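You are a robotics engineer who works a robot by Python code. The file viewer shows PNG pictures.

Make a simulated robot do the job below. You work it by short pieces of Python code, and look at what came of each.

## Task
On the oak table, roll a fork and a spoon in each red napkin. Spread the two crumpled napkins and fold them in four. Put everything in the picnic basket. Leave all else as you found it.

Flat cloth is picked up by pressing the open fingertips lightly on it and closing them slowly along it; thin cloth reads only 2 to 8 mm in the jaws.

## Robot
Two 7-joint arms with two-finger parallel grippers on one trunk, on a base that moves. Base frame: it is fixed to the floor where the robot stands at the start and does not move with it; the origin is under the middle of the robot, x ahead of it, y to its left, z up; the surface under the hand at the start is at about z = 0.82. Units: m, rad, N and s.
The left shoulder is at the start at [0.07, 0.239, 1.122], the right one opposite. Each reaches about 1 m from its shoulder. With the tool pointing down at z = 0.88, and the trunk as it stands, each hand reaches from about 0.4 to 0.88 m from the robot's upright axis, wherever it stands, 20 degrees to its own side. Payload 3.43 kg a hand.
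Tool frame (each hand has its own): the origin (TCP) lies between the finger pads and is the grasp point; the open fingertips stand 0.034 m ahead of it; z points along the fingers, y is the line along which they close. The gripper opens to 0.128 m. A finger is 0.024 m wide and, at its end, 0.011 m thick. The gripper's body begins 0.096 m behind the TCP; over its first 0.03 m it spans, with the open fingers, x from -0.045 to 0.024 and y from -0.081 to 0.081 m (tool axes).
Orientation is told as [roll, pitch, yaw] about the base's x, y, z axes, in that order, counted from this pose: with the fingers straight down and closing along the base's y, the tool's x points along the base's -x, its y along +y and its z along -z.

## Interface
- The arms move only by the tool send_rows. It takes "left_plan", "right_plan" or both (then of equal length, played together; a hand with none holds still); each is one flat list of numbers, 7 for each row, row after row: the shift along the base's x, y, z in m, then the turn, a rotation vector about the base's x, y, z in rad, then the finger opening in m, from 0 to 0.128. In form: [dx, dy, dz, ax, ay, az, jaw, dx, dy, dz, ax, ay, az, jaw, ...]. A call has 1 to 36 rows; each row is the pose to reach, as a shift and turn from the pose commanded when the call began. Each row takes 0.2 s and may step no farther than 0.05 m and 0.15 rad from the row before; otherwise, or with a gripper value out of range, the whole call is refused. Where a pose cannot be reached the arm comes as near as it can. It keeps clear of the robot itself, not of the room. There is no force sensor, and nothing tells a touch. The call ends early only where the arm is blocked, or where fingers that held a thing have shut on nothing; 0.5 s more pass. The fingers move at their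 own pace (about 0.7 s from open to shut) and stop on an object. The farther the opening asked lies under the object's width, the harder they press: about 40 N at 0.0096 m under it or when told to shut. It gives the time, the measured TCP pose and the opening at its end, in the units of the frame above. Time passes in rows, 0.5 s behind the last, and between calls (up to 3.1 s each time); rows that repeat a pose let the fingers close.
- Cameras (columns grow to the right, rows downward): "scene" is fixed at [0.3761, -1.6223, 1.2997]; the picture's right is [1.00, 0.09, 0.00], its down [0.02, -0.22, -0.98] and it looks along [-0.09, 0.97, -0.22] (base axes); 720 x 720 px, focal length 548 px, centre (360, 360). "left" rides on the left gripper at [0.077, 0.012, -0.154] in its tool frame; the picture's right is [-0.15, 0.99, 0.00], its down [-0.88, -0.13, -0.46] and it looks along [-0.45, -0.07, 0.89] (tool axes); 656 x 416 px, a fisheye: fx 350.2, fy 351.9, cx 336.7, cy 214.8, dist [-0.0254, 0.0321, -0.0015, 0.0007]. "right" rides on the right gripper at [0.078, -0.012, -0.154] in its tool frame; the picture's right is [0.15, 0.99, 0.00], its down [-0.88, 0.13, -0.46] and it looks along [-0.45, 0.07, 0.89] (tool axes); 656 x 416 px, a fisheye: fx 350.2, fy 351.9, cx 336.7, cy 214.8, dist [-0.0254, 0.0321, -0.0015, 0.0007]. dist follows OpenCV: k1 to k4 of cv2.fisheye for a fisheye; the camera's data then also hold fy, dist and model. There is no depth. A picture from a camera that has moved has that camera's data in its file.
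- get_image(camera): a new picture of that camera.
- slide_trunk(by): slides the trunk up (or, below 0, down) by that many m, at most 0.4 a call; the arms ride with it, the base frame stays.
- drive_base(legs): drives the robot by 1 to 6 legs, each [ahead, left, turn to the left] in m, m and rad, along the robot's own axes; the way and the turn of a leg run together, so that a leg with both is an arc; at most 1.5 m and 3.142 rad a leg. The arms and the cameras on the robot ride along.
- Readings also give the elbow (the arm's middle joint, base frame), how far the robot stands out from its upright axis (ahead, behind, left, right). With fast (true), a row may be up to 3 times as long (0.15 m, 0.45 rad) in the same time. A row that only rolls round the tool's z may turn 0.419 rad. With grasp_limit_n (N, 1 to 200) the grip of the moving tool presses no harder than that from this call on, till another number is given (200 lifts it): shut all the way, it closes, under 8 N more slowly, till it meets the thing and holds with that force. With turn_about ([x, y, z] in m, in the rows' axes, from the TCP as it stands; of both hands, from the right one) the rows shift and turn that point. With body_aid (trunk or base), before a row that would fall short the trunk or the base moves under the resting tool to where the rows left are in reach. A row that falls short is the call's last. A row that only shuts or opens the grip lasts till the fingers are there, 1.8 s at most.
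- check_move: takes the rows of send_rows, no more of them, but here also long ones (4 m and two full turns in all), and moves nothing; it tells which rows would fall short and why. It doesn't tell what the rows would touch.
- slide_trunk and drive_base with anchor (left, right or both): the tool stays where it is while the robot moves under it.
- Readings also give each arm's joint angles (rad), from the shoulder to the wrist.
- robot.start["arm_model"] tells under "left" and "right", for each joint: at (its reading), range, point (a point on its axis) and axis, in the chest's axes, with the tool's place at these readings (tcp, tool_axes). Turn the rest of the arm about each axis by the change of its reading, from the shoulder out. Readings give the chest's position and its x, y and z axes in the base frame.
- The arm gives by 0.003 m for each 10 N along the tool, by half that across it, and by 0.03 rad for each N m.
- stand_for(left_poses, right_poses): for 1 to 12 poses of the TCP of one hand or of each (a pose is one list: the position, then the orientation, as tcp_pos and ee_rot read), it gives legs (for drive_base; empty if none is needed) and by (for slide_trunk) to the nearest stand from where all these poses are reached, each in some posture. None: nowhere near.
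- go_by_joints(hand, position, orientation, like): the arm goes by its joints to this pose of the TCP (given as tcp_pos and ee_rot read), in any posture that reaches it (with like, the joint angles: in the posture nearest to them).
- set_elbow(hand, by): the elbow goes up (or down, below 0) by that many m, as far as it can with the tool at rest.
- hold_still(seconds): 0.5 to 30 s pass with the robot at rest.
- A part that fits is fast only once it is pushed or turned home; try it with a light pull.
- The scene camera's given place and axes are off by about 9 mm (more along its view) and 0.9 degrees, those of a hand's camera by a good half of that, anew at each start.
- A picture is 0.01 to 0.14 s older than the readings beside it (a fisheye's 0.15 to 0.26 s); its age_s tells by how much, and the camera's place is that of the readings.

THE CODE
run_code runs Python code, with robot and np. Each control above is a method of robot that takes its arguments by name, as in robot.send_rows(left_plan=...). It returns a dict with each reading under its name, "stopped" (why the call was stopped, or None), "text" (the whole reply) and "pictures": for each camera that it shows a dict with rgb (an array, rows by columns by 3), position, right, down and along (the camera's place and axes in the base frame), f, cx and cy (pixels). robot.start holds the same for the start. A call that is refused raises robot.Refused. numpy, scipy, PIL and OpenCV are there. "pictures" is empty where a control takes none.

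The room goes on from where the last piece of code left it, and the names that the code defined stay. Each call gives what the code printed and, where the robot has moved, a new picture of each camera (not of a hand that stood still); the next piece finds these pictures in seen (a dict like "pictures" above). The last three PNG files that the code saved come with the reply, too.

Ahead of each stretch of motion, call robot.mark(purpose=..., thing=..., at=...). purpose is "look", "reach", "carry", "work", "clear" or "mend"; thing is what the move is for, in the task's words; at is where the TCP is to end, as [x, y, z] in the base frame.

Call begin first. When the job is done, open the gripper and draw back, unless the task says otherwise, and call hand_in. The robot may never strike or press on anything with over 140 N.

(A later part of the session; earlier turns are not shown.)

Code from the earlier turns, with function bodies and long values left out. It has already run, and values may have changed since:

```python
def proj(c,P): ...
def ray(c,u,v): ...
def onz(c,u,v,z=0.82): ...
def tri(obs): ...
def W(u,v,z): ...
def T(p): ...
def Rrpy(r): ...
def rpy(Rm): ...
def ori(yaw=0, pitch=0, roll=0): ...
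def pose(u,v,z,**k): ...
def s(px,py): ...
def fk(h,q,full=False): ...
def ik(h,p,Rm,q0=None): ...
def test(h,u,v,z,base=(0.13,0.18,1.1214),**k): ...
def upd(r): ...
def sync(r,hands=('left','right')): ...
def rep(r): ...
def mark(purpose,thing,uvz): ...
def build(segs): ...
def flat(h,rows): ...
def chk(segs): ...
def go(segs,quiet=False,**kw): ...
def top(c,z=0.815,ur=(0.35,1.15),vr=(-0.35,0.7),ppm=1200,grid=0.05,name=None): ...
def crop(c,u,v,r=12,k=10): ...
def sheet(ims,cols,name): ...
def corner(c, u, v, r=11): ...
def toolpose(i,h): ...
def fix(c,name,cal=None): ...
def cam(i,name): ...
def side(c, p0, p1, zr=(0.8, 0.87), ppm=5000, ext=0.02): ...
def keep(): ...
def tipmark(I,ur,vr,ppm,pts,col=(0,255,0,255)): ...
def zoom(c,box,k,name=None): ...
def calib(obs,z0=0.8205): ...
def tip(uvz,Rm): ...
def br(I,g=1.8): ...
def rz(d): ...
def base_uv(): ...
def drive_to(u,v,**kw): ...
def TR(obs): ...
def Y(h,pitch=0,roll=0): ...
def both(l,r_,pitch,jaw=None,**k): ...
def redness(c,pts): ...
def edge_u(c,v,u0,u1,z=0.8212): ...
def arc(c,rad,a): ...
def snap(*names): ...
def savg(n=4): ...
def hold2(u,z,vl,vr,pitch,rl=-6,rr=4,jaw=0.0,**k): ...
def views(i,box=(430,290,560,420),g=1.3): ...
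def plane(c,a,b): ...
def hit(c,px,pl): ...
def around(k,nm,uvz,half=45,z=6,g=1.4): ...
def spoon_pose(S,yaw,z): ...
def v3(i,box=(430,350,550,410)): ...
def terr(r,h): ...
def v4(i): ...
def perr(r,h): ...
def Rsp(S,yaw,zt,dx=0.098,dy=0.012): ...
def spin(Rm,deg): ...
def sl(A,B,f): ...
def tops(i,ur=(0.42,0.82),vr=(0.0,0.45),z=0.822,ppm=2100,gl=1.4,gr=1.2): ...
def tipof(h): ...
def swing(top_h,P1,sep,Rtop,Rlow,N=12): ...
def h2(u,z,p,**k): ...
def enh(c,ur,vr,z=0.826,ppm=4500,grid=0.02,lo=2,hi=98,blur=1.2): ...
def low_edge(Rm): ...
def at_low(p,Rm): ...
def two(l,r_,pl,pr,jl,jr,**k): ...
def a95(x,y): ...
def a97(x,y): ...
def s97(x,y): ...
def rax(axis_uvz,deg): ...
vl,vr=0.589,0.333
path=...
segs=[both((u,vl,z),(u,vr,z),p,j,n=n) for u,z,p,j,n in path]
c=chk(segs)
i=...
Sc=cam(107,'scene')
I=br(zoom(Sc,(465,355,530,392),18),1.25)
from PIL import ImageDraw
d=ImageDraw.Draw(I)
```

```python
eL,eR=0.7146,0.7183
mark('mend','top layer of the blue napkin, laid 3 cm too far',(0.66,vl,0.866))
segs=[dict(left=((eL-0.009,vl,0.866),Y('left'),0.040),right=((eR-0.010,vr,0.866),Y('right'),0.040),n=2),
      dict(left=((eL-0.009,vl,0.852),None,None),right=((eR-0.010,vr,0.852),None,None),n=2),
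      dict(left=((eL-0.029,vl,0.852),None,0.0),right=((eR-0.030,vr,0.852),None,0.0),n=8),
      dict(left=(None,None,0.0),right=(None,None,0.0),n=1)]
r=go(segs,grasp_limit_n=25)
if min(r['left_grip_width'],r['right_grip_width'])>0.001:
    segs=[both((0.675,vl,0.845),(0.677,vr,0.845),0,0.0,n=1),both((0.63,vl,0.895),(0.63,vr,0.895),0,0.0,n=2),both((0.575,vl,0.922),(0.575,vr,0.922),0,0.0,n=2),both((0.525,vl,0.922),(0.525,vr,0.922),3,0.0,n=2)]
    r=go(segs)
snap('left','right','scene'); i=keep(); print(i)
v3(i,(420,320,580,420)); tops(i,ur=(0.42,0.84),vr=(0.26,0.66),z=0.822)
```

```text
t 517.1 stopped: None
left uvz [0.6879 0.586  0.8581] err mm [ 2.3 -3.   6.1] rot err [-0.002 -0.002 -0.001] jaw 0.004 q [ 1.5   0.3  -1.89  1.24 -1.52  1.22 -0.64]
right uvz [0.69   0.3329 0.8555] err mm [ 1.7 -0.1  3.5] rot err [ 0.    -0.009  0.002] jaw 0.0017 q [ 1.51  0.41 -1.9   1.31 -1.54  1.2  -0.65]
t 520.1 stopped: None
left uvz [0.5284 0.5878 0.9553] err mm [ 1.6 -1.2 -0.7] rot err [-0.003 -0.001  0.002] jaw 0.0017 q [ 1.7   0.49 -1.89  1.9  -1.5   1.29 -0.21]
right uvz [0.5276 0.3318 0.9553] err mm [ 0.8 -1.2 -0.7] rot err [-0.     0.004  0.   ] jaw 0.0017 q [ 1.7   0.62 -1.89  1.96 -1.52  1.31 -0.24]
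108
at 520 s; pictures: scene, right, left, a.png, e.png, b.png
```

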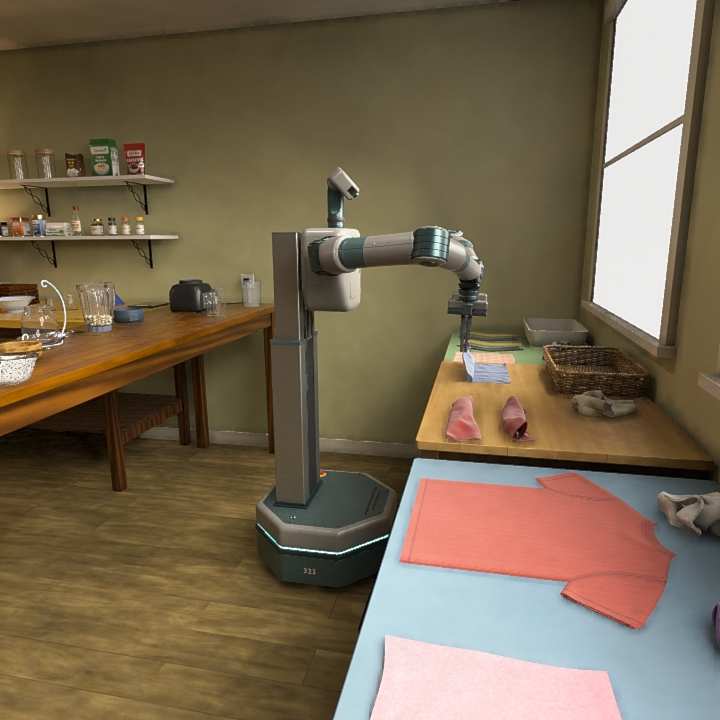

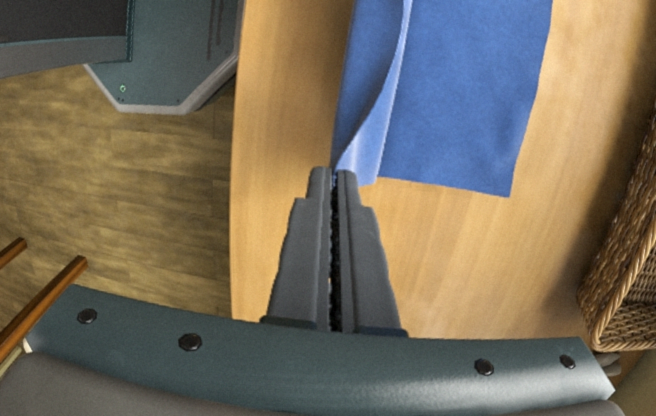

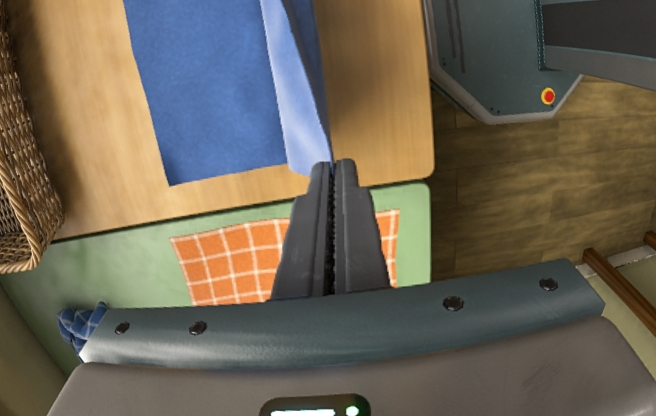

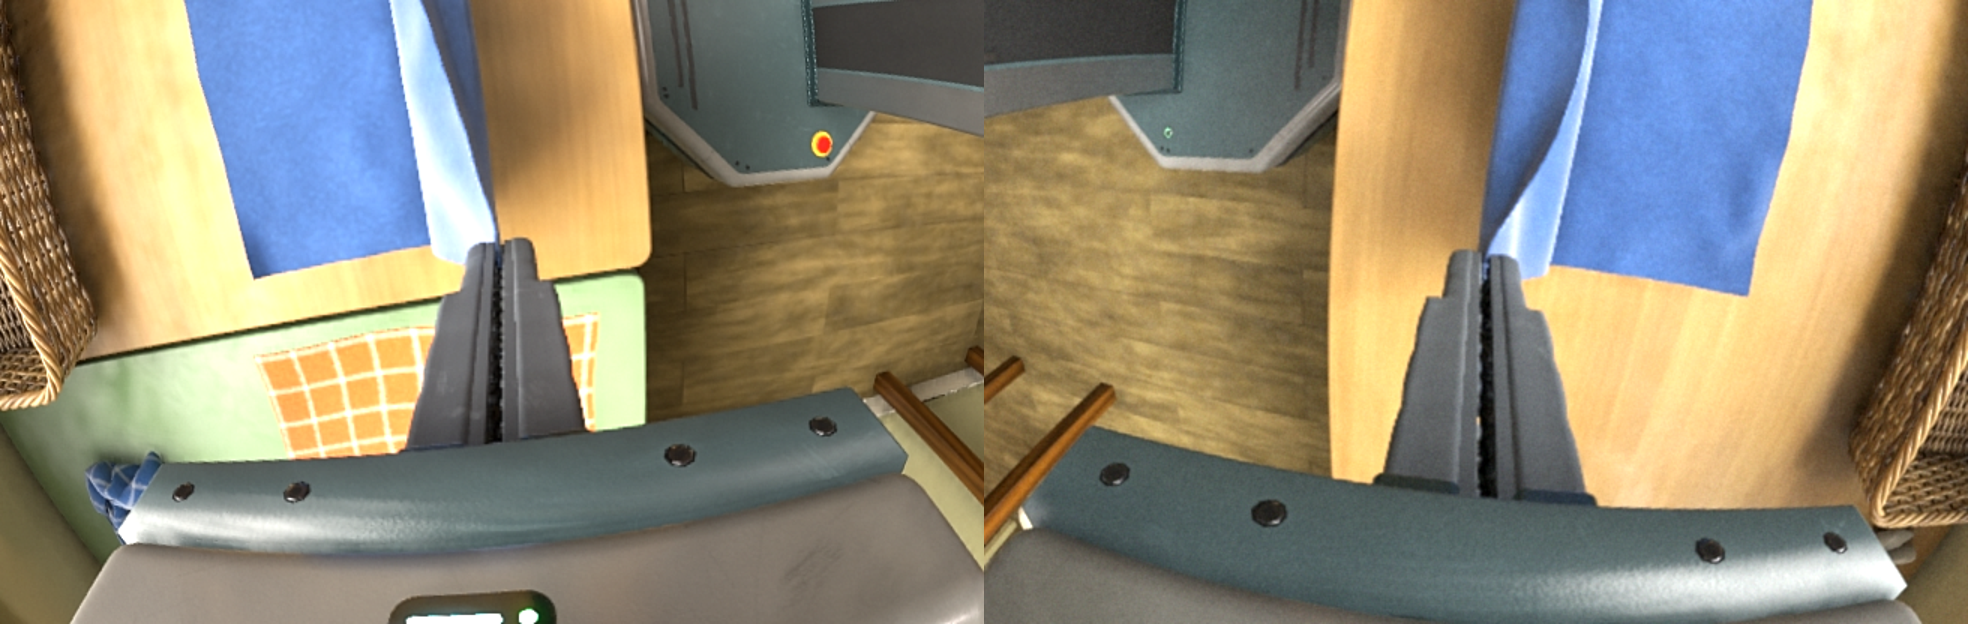

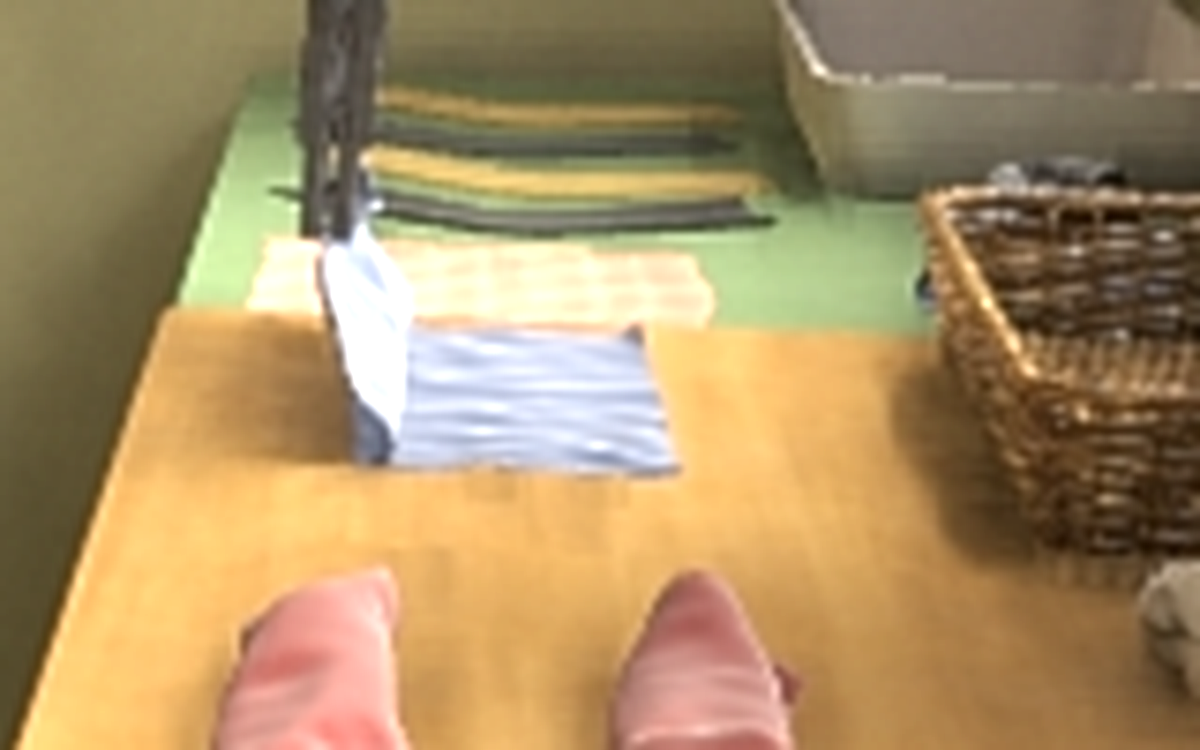

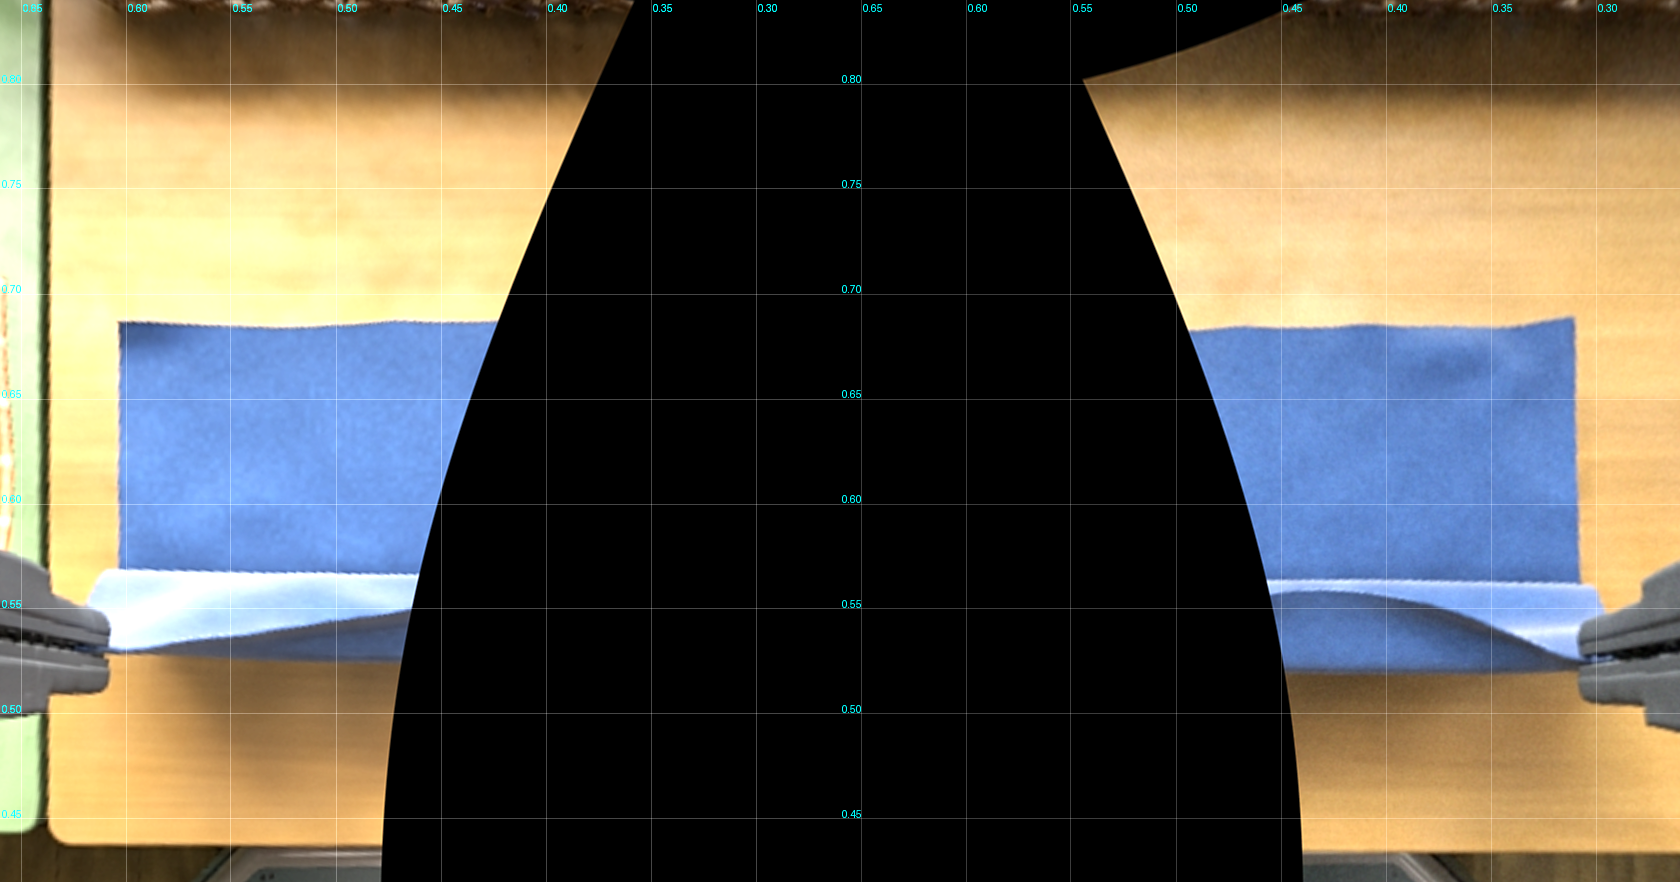

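```python
Sc=cam(108,'scene')
I=zoom(Sc,(450,340,520,392),16)
d=ImageDraw.Draw(I)
for u in np.arange(0.50,0.70,0.02):
    p=np.ravel(proj(Sc,W(u,0.313,0.821))); x,y=(p[0]+0.5-450)*16,(p[1]+0.5-340)*16
    d.line([x,y+10,x,y+35],fill=(0,0,0)); d.text((x-10,y+38),'%.2f'%u,fill=(0,0,0))
for z in np.arange(0.83,0.93,0.01):
    p=np.ravel(proj(Sc,W(0.50,0.313,z))); x,y=(p[0]+0.5-450)*16,(p[1]+0.5-340)*16
    d.line([x-20,y,x,y],fill=(0,0,0)); d.text((x-50,y-5),'%.2f'%z,fill=(0,0,0))
I.save('/tmp/e.png')
sheet([br(zoom(cam(108,'left'),(250,80,390,300),5),1.3),br(zoom(cam(108,'right'),(280,90,420,310),5),1.2)],2,'/tmp/a.png')
```

```text
at 520 s; pictures: e.png, a.png
```

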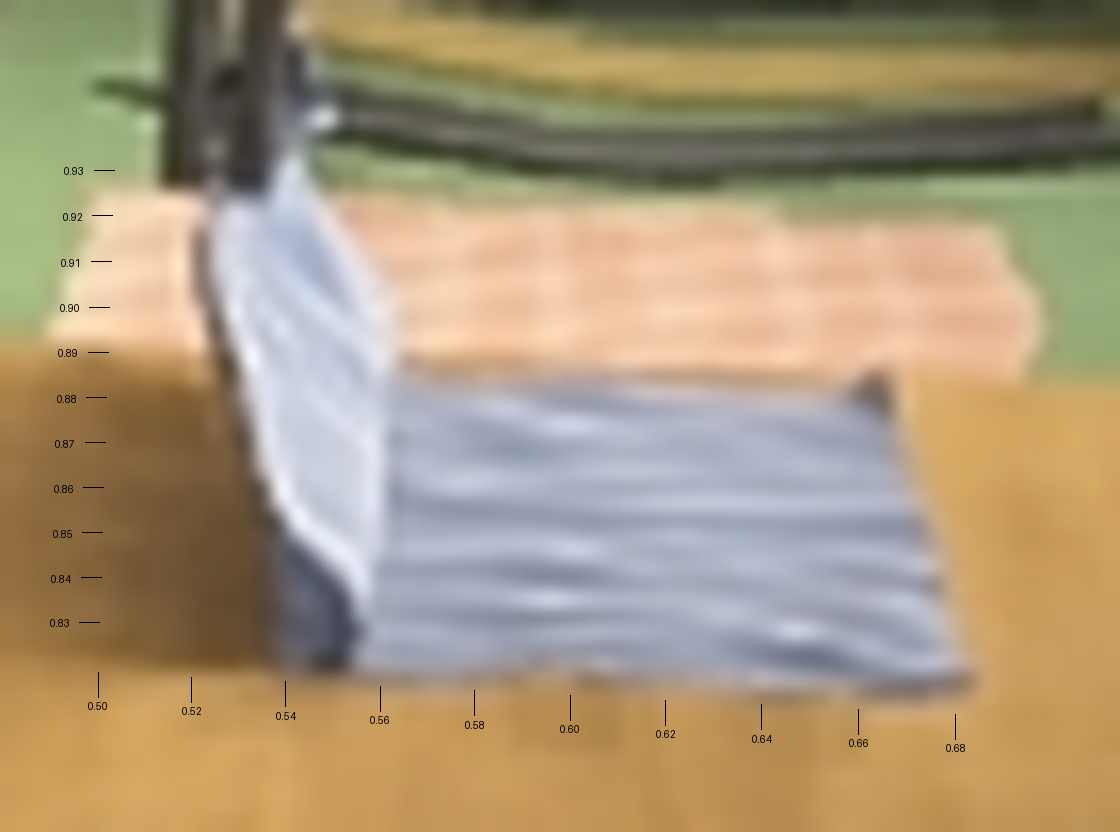

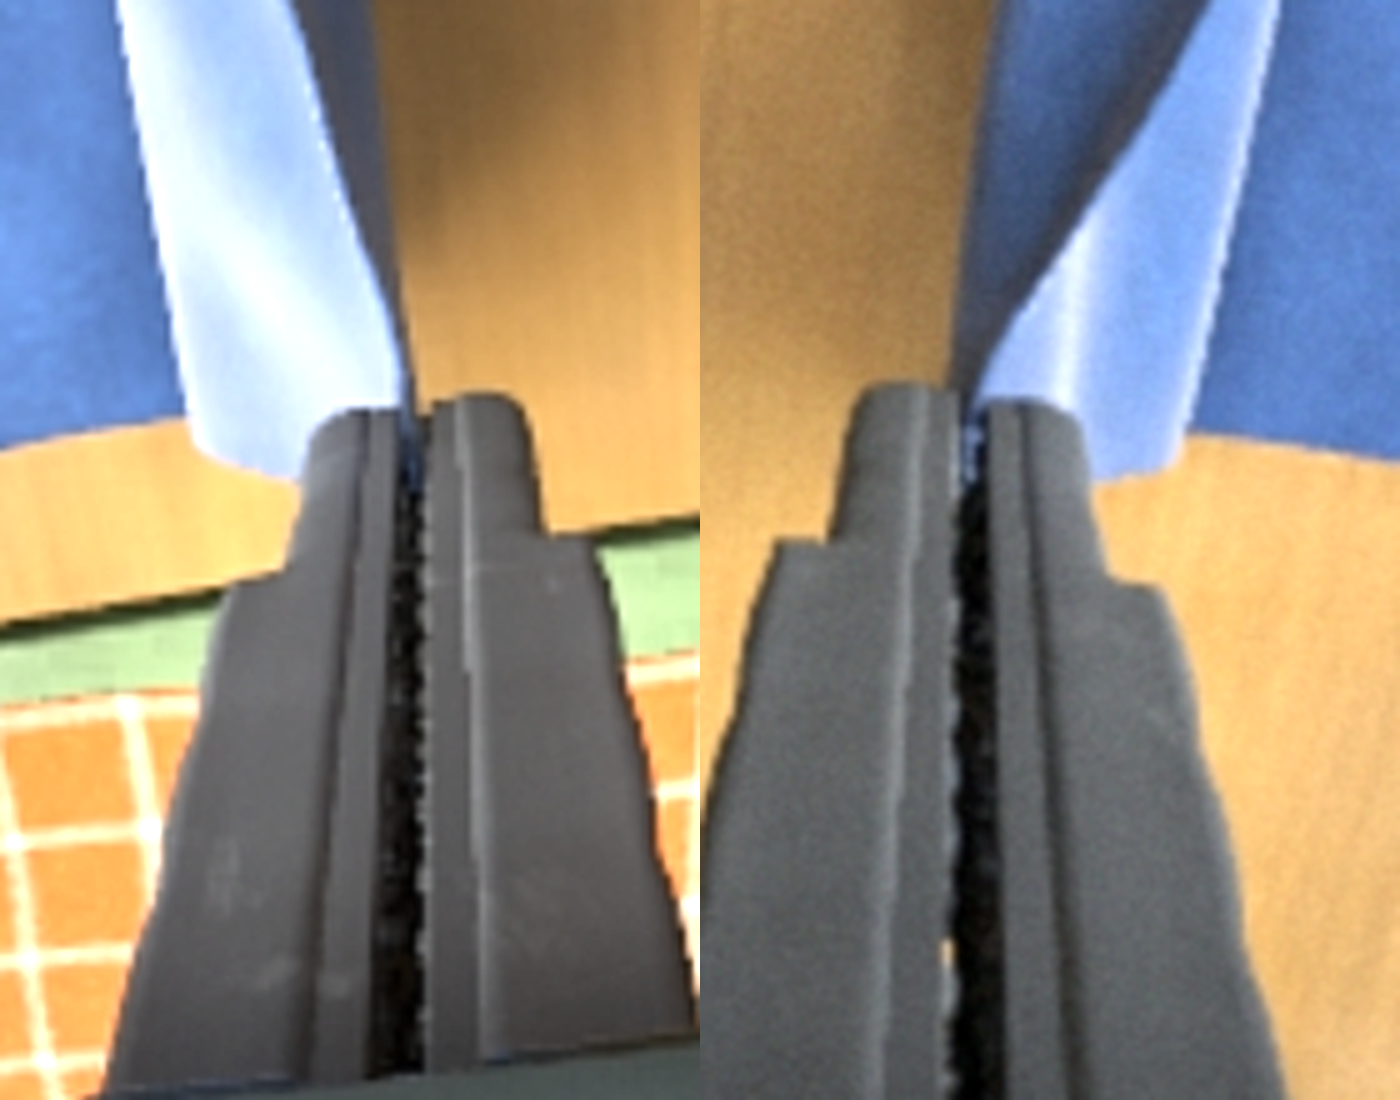

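```python
vl,vr=0.587,0.331
path=[(0.572,0.926,8,0.0,2),(0.620,0.897,16,0.0,2),(0.648,0.857,22,0.0,2),(0.656,0.833,24,0.0,2)]
segs=[both((u,vl,z),(u,vr,z),p,j,n=n) for u,z,p,j,n in path]
path2=[(0.663,0.835,22,0.016,2),(0.676,0.838,14,0.036,2),(0.700,0.846,6,0.036,2),(0.722,0.862,0,0.036,2),(0.71,0.90,0,0.04,2)]
segs2=[both((u,vl,z),(u,vr,z),p,j,n=n) for u,z,p,j,n in path2]
c=chk(segs+segs2)
if 'every row' in c['text']:
    r=go(segs,quiet=True); mark('clear','blue napkin',(0.71,vl,0.934)); r=go(segs2)
    snap('left','right','scene'); i=keep(); print(i)
    v3(i,(440,340,560,400)); tops(i,ur=(0.46,0.80),vr=(0.26,0.66),z=0.824)
```

```text
18 rows: every row is in reach
t 525.6 stopped: None
left uvz [0.7117 0.5852 0.9333] err mm [ 1.7 -1.8 -0.7] rot err [ 0.002  0.002 -0.   ] jaw 0.0389 q [ 1.62  0.28 -1.9   1.19 -1.41  1.3  -0.7 ]
right uvz [0.7113 0.3298 0.9326] err mm [ 1.3 -1.2 -1.4] rot err [ 0.005 -0.002  0.   ] jaw 0.0386 q [ 1.62  0.41 -1.9   1.28 -1.44  1.29 -0.71]
109
at 526 s; pictures: scene, right, left, a.png, e.png, b.png
```

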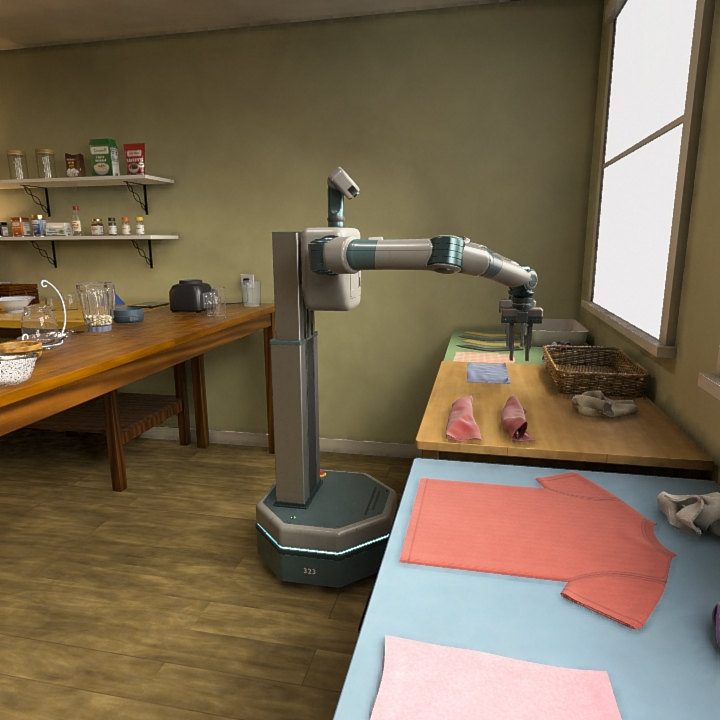

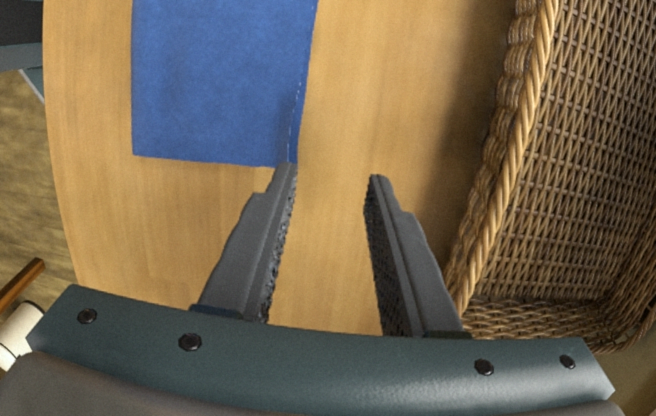

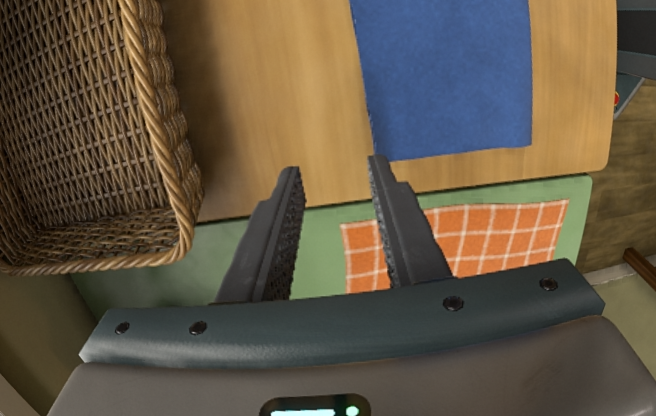

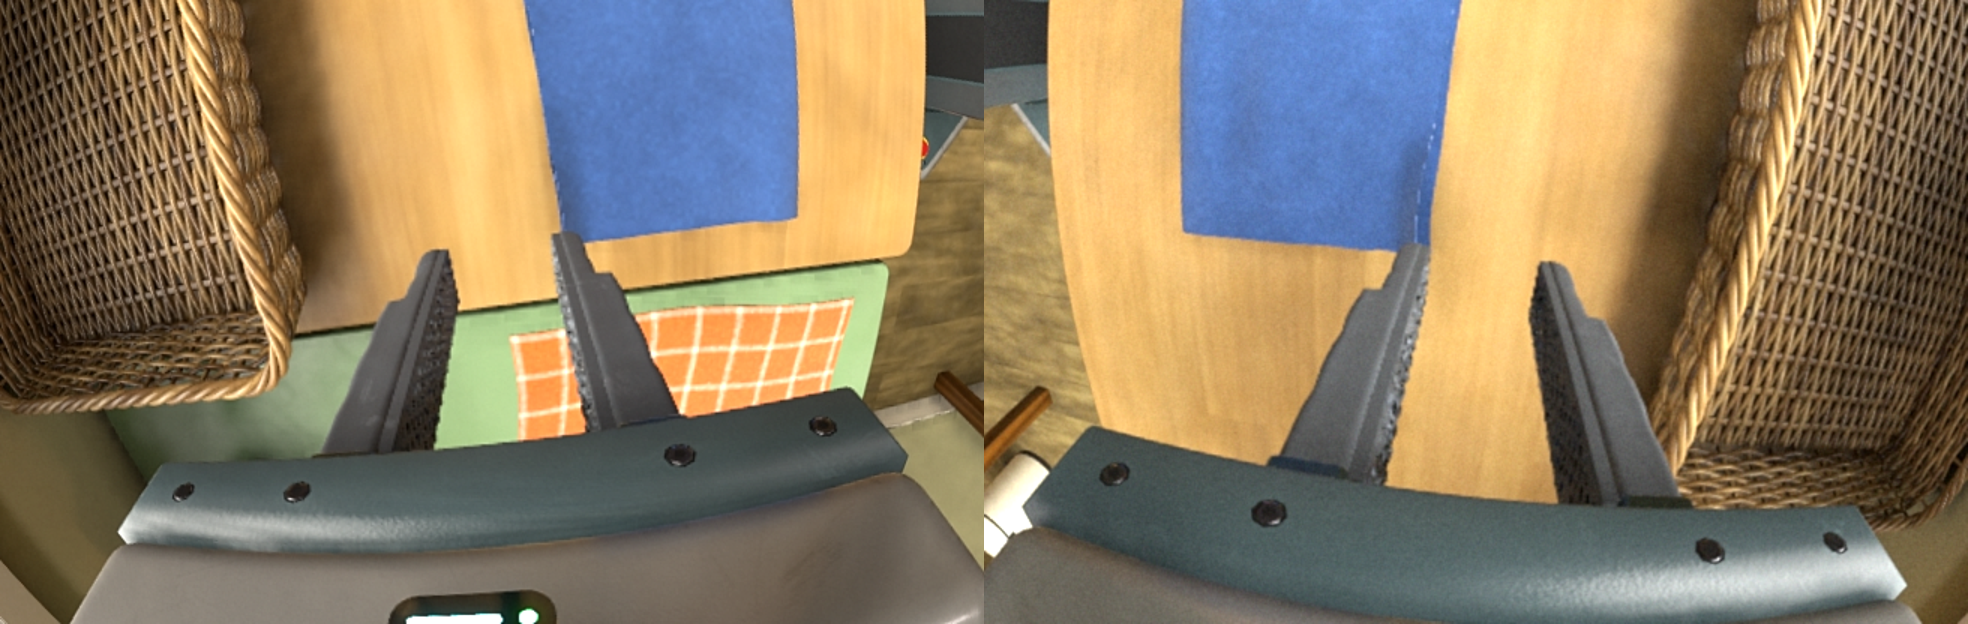

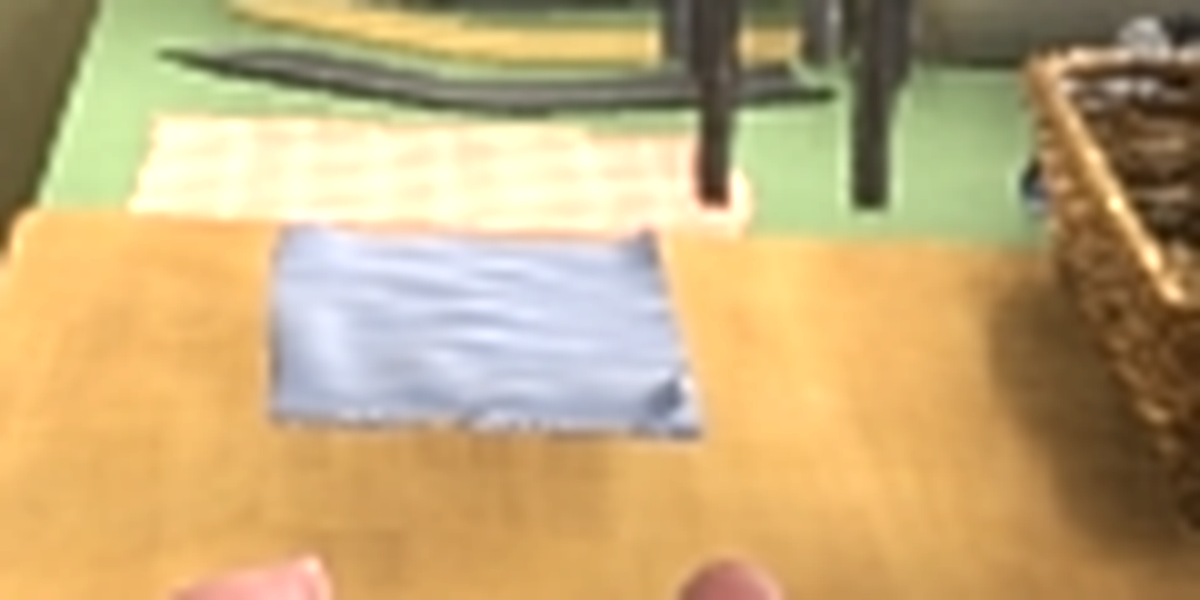

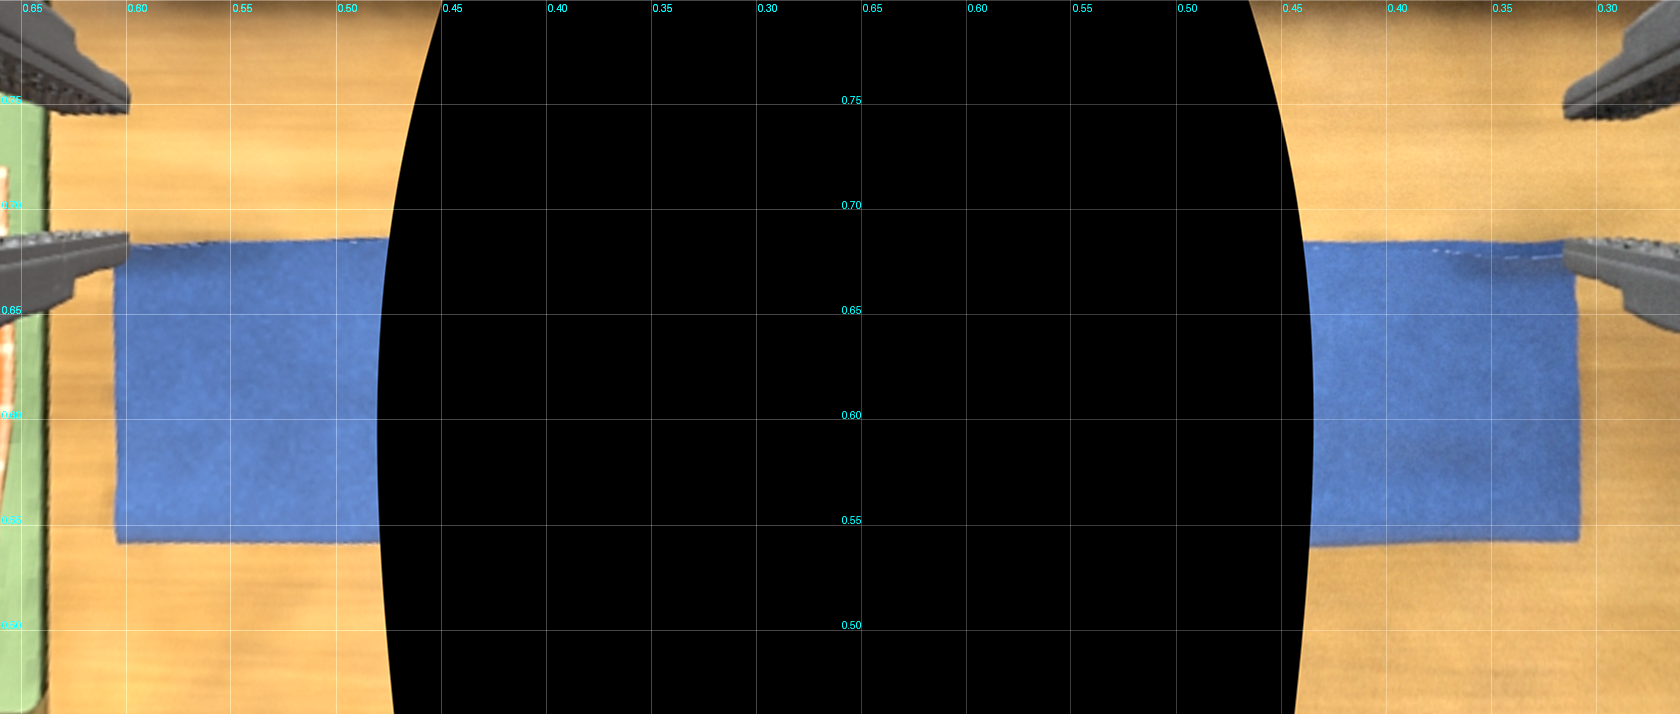

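```python
def pair(uf,un,v,z,roll,lean,jaw,zf=0,dv=0,**k):
    # left hand far (camera away), right hand near (camera toward the robot); fingers close along v; positions are fingertips
    a=ori(yaw=180,pitch=lean,roll=roll); b=ori(yaw=0,pitch=-lean,roll=roll)
    return dict(left=(tip((uf,v+dv,z+zf),a),a,jaw),right=(tip((un,v,z),b),b,jaw),**k)
uf,un=0.667,0.559
mid=dict(left=((0.72,0.47,0.935),ori(yaw=140,pitch=3),0.042),right=((0.60,0.29,0.93),ori(yaw=-40,pitch=-3),0.042))
for lean in (0,3,6,9):
    segs=[mid,pair(uf,un,0.322,0.875,0,lean,0.042),pair(uf,un,0.322,0.819,0,lean,0.042),pair(uf,un,0.343,0.819,0,lean,0.0),pair(uf,un,0.39,0.90,-5,lean,0.0),pair(uf,un,0.46,0.925,-12,lean,0.0),pair(uf,un,0.574,0.835,-24,lean,0.0),pair(uf,un,0.64,0.86,0,lean,0.036)]
    print(lean); c=chk(segs)
```

```text
0
28 rows: every row is in reach
3
27 rows: every row is in reach
6
28 rows: left hand would fall short: row 15 (row 15: joint 2 at its end (1 is at the shoulder); short by 0.019 m and 0.0 rad; another posture of the arm reaches the last pose; with body_aid the robot looks for a place from which the rows are in reach)
9
28 rows: left hand would fall short: row 13, 14, 15, 16 (row 13: joint 2 at its end (1 is at the shoulder); short by 0.018 m and 0.087 rad; another posture of the arm reaches the last pose; with body_aid the robot looks for a place from which the rows are in reach)
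at 526 s; pictures: scene
```

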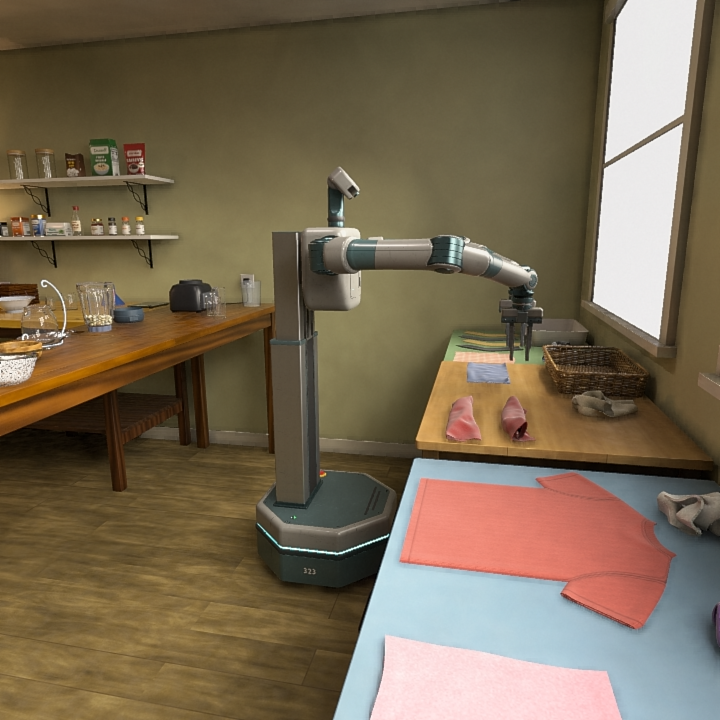

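```python
mark('reach','short edge of the half-folded blue napkin',(0.667,0.322,0.852))
r=drive_to(0.085,0.455,anchor='both')
lean=3
segs=[mid,pair(uf,un,0.322,0.875,0,lean,0.042)]
c=chk(segs+[pair(uf,un,0.322,0.819,0,lean,0.042),pair(uf,un,0.343,0.819,0,lean,0.0),pair(uf,un,0.39,0.90,-5,lean,0.0),pair(uf,un,0.46,0.925,-12,lean,0.0),pair(uf,un,0.574,0.835,-24,lean,0.0),pair(uf,un,0.64,0.86,0,lean,0.036)])
if 'every row' in c['text']:
    r=go(segs)
    print(np.round(T(r['left_elbow']),3),np.round(T(r['right_elbow']),3))
snap('left','right','scene'); i=keep(); print(i)
v3(i,(400,220,580,400)); tops(i,ur=(0.46,0.80),vr=(0.22,0.66),z=0.824)
```

```text
t 528.6 stopped: None
left uvz [0.7105 0.5851 0.9336] err mm [0. 0. 0.] rot err [0. 0. 0.] jaw 0.0389 q [ 1.68  0.45 -1.95  1.65 -1.49  1.24 -0.42]
right uvz [0.7106 0.329  0.9327] err mm [0. 0. 0.] rot err [0. 0. 0.] jaw 0.0386 q [ 1.66  0.5  -1.92  1.68 -1.52  1.26 -0.39]
base (array([0.08178208, 0.45709663]), -0.111)
27 rows: every row is in reach
t 531.7 stopped: None
left uvz [0.6686 0.3215 0.909 ] err mm [-0.2 -0.5  0. ] rot err [ 0.002 -0.003 -0.002] jaw 0.0419 q [ 1.64 -0.12 -1.97  1.29 -1.34  1.22  1.33]
right uvz [0.5564 0.3217 0.9089] err mm [-0.8 -0.3 -0.1] rot err [ 0.005 -0.004  0.001] jaw 0.0416 q [ 1.69  0.59 -2.04  2.22 -1.81  1.19 -1.46]
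[0.573 0.623 1.263] [0.533 0.01  1.278]
110
at 532 s; pictures: scene, right, left, a.png, e.png, b.png
```

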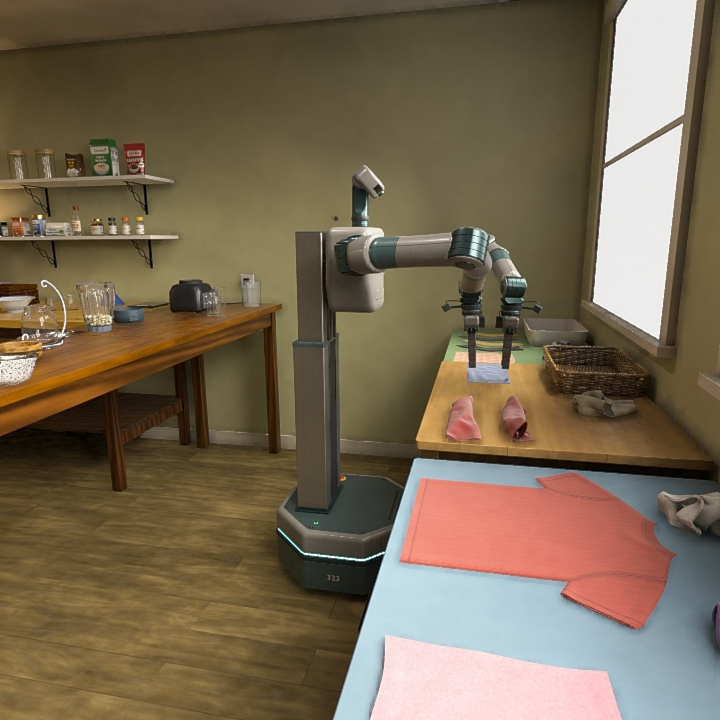

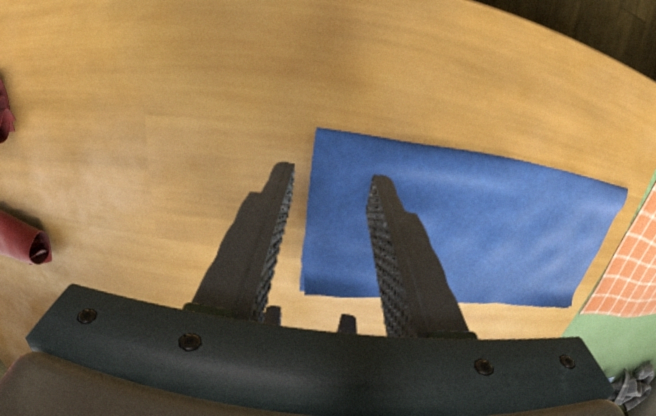

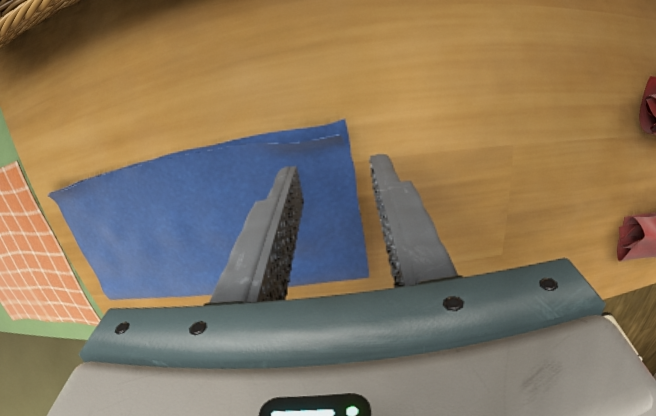

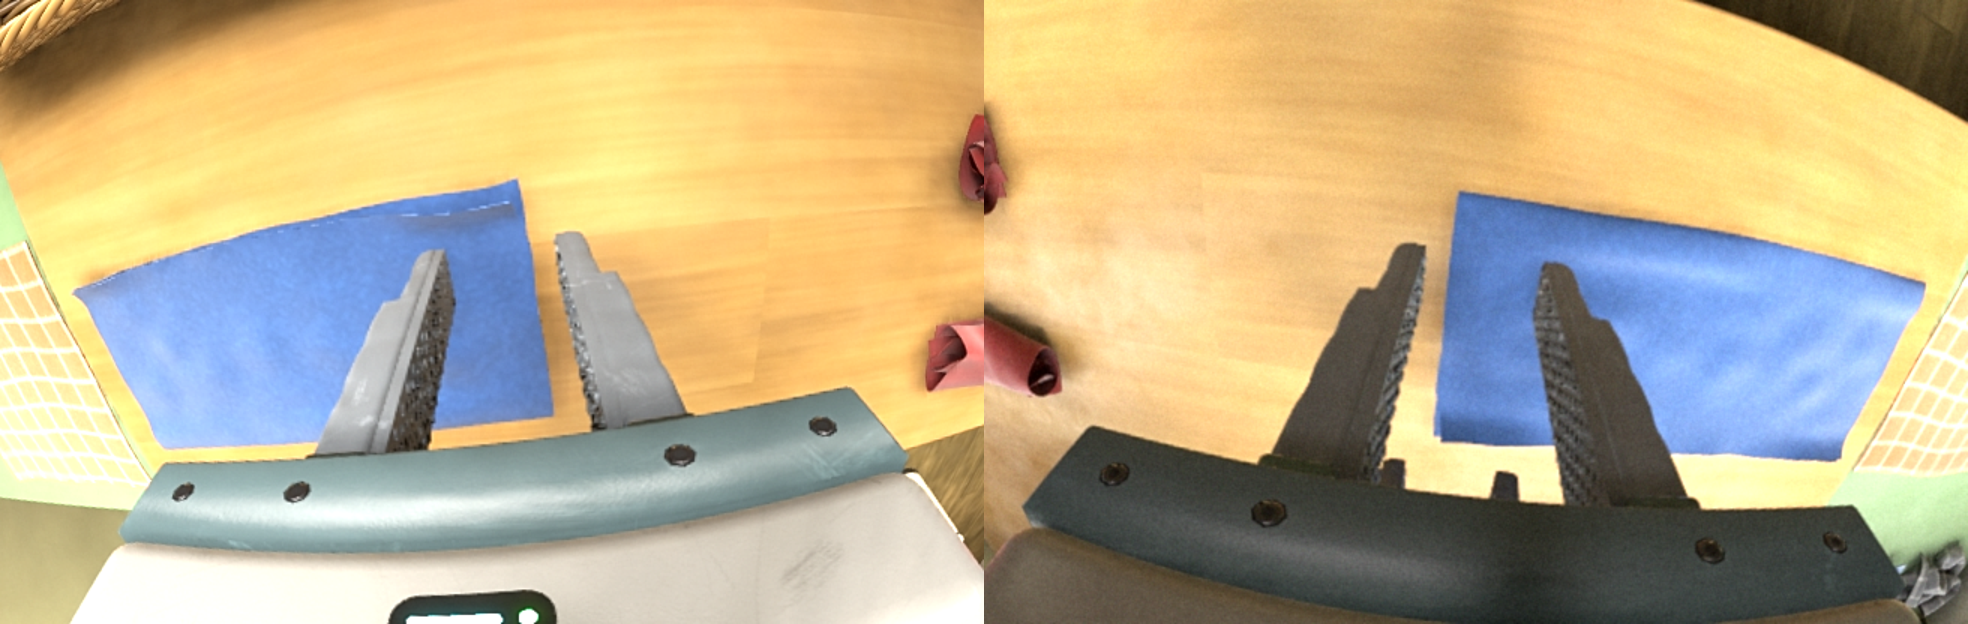

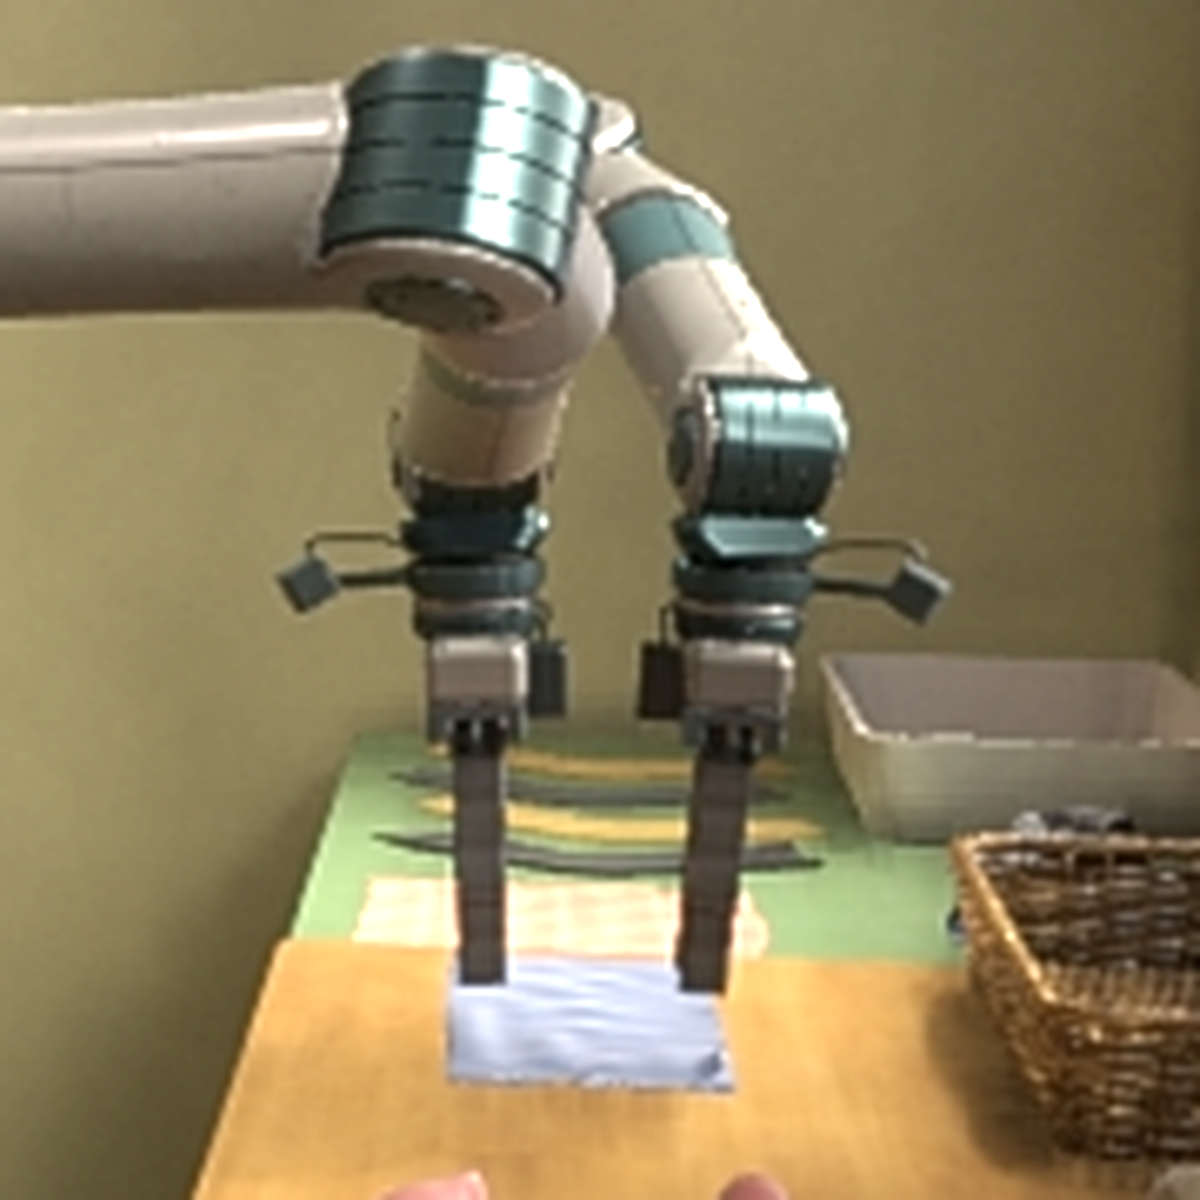

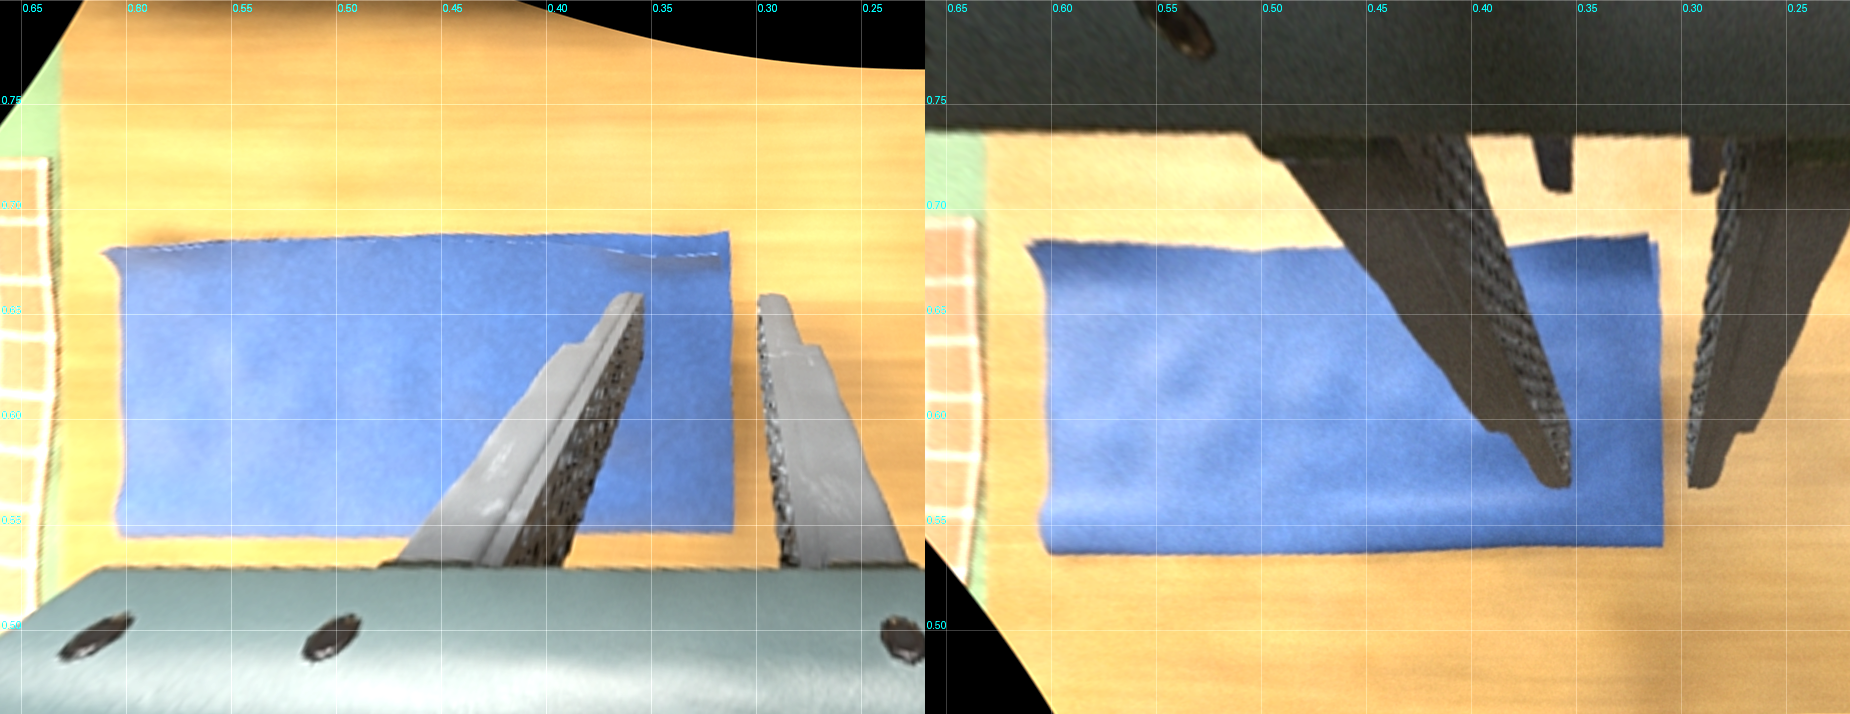

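```python
uf,un=0.665,0.559; eN=0.309; dv=0.0035
segs=[pair(uf,un,eN+0.013,0.830,0,lean,0.042,dv=dv,n=2),pair(uf,un,eN+0.013,0.8175,0,lean,0.042,dv=dv,n=2),pair(uf,un,eN+0.034,0.8175,0,lean,0.0,dv=dv,n=8),pair(uf,un,eN+0.034,0.8175,0,lean,0.0,dv=dv,n=1)]
r=go(segs,grasp_limit_n=25)
if min(r['left_grip_width'],r['right_grip_width'])>0.001:
    mark('work','fold the blue napkin in four',(0.665,0.585,0.866))
    segs=[pair(uf,un,0.347,0.845,0,lean,0.0,dv=0.003,n=2),pair(uf,un,0.375,0.892,-3,lean,0.0,dv=0.002,n=2),pair(uf,un,0.42,0.922,-7,lean,0.0,n=2),pair(uf,un,0.46,0.926,-11,lean,0.0,n=2)]
    r=go(segs)
snap('left','right','scene'); i=keep(); print(i)
v3(i,(440,330,560,400)); tops(i,ur=(0.46,0.80),vr=(0.22,0.66),z=0.824)
```

```text
t 534.9 stopped: None
left uvz [0.6661 0.3435 0.8557] err mm [-0.6 -3.   4.2] rot err [ 0.    -0.008  0.002] jaw 0.0116 q [ 1.56 -0.08 -2.02  1.31 -1.41  1.14  1.34]
right uvz [0.5575 0.3416 0.8554] err mm [ 0.3 -1.4  3.9] rot err [ 0.    -0.004  0.   ] jaw 0.0033 q [ 1.57  0.52 -2.06  2.14 -1.91  1.17 -1.42]
t 537.6 stopped: None
left uvz [0.6665 0.4673 0.9596] err mm [-0.3  0.8  0.3] rot err [0.002 0.003 0.001] jaw 0.0116 q [ 1.72  0.33 -1.92  1.7  -1.36  1.08  1.26]
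right uvz [0.5566 0.4673 0.9597] err mm [-0.6  0.8  0.4] rot err [ 0.004 -0.001 -0.001] jaw 0.0033 q [ 1.75  0.13 -1.92  1.97 -1.54  1.4  -1.33]
111
at 538 s; pictures: scene, right, left, a.png, e.png, b.png
```

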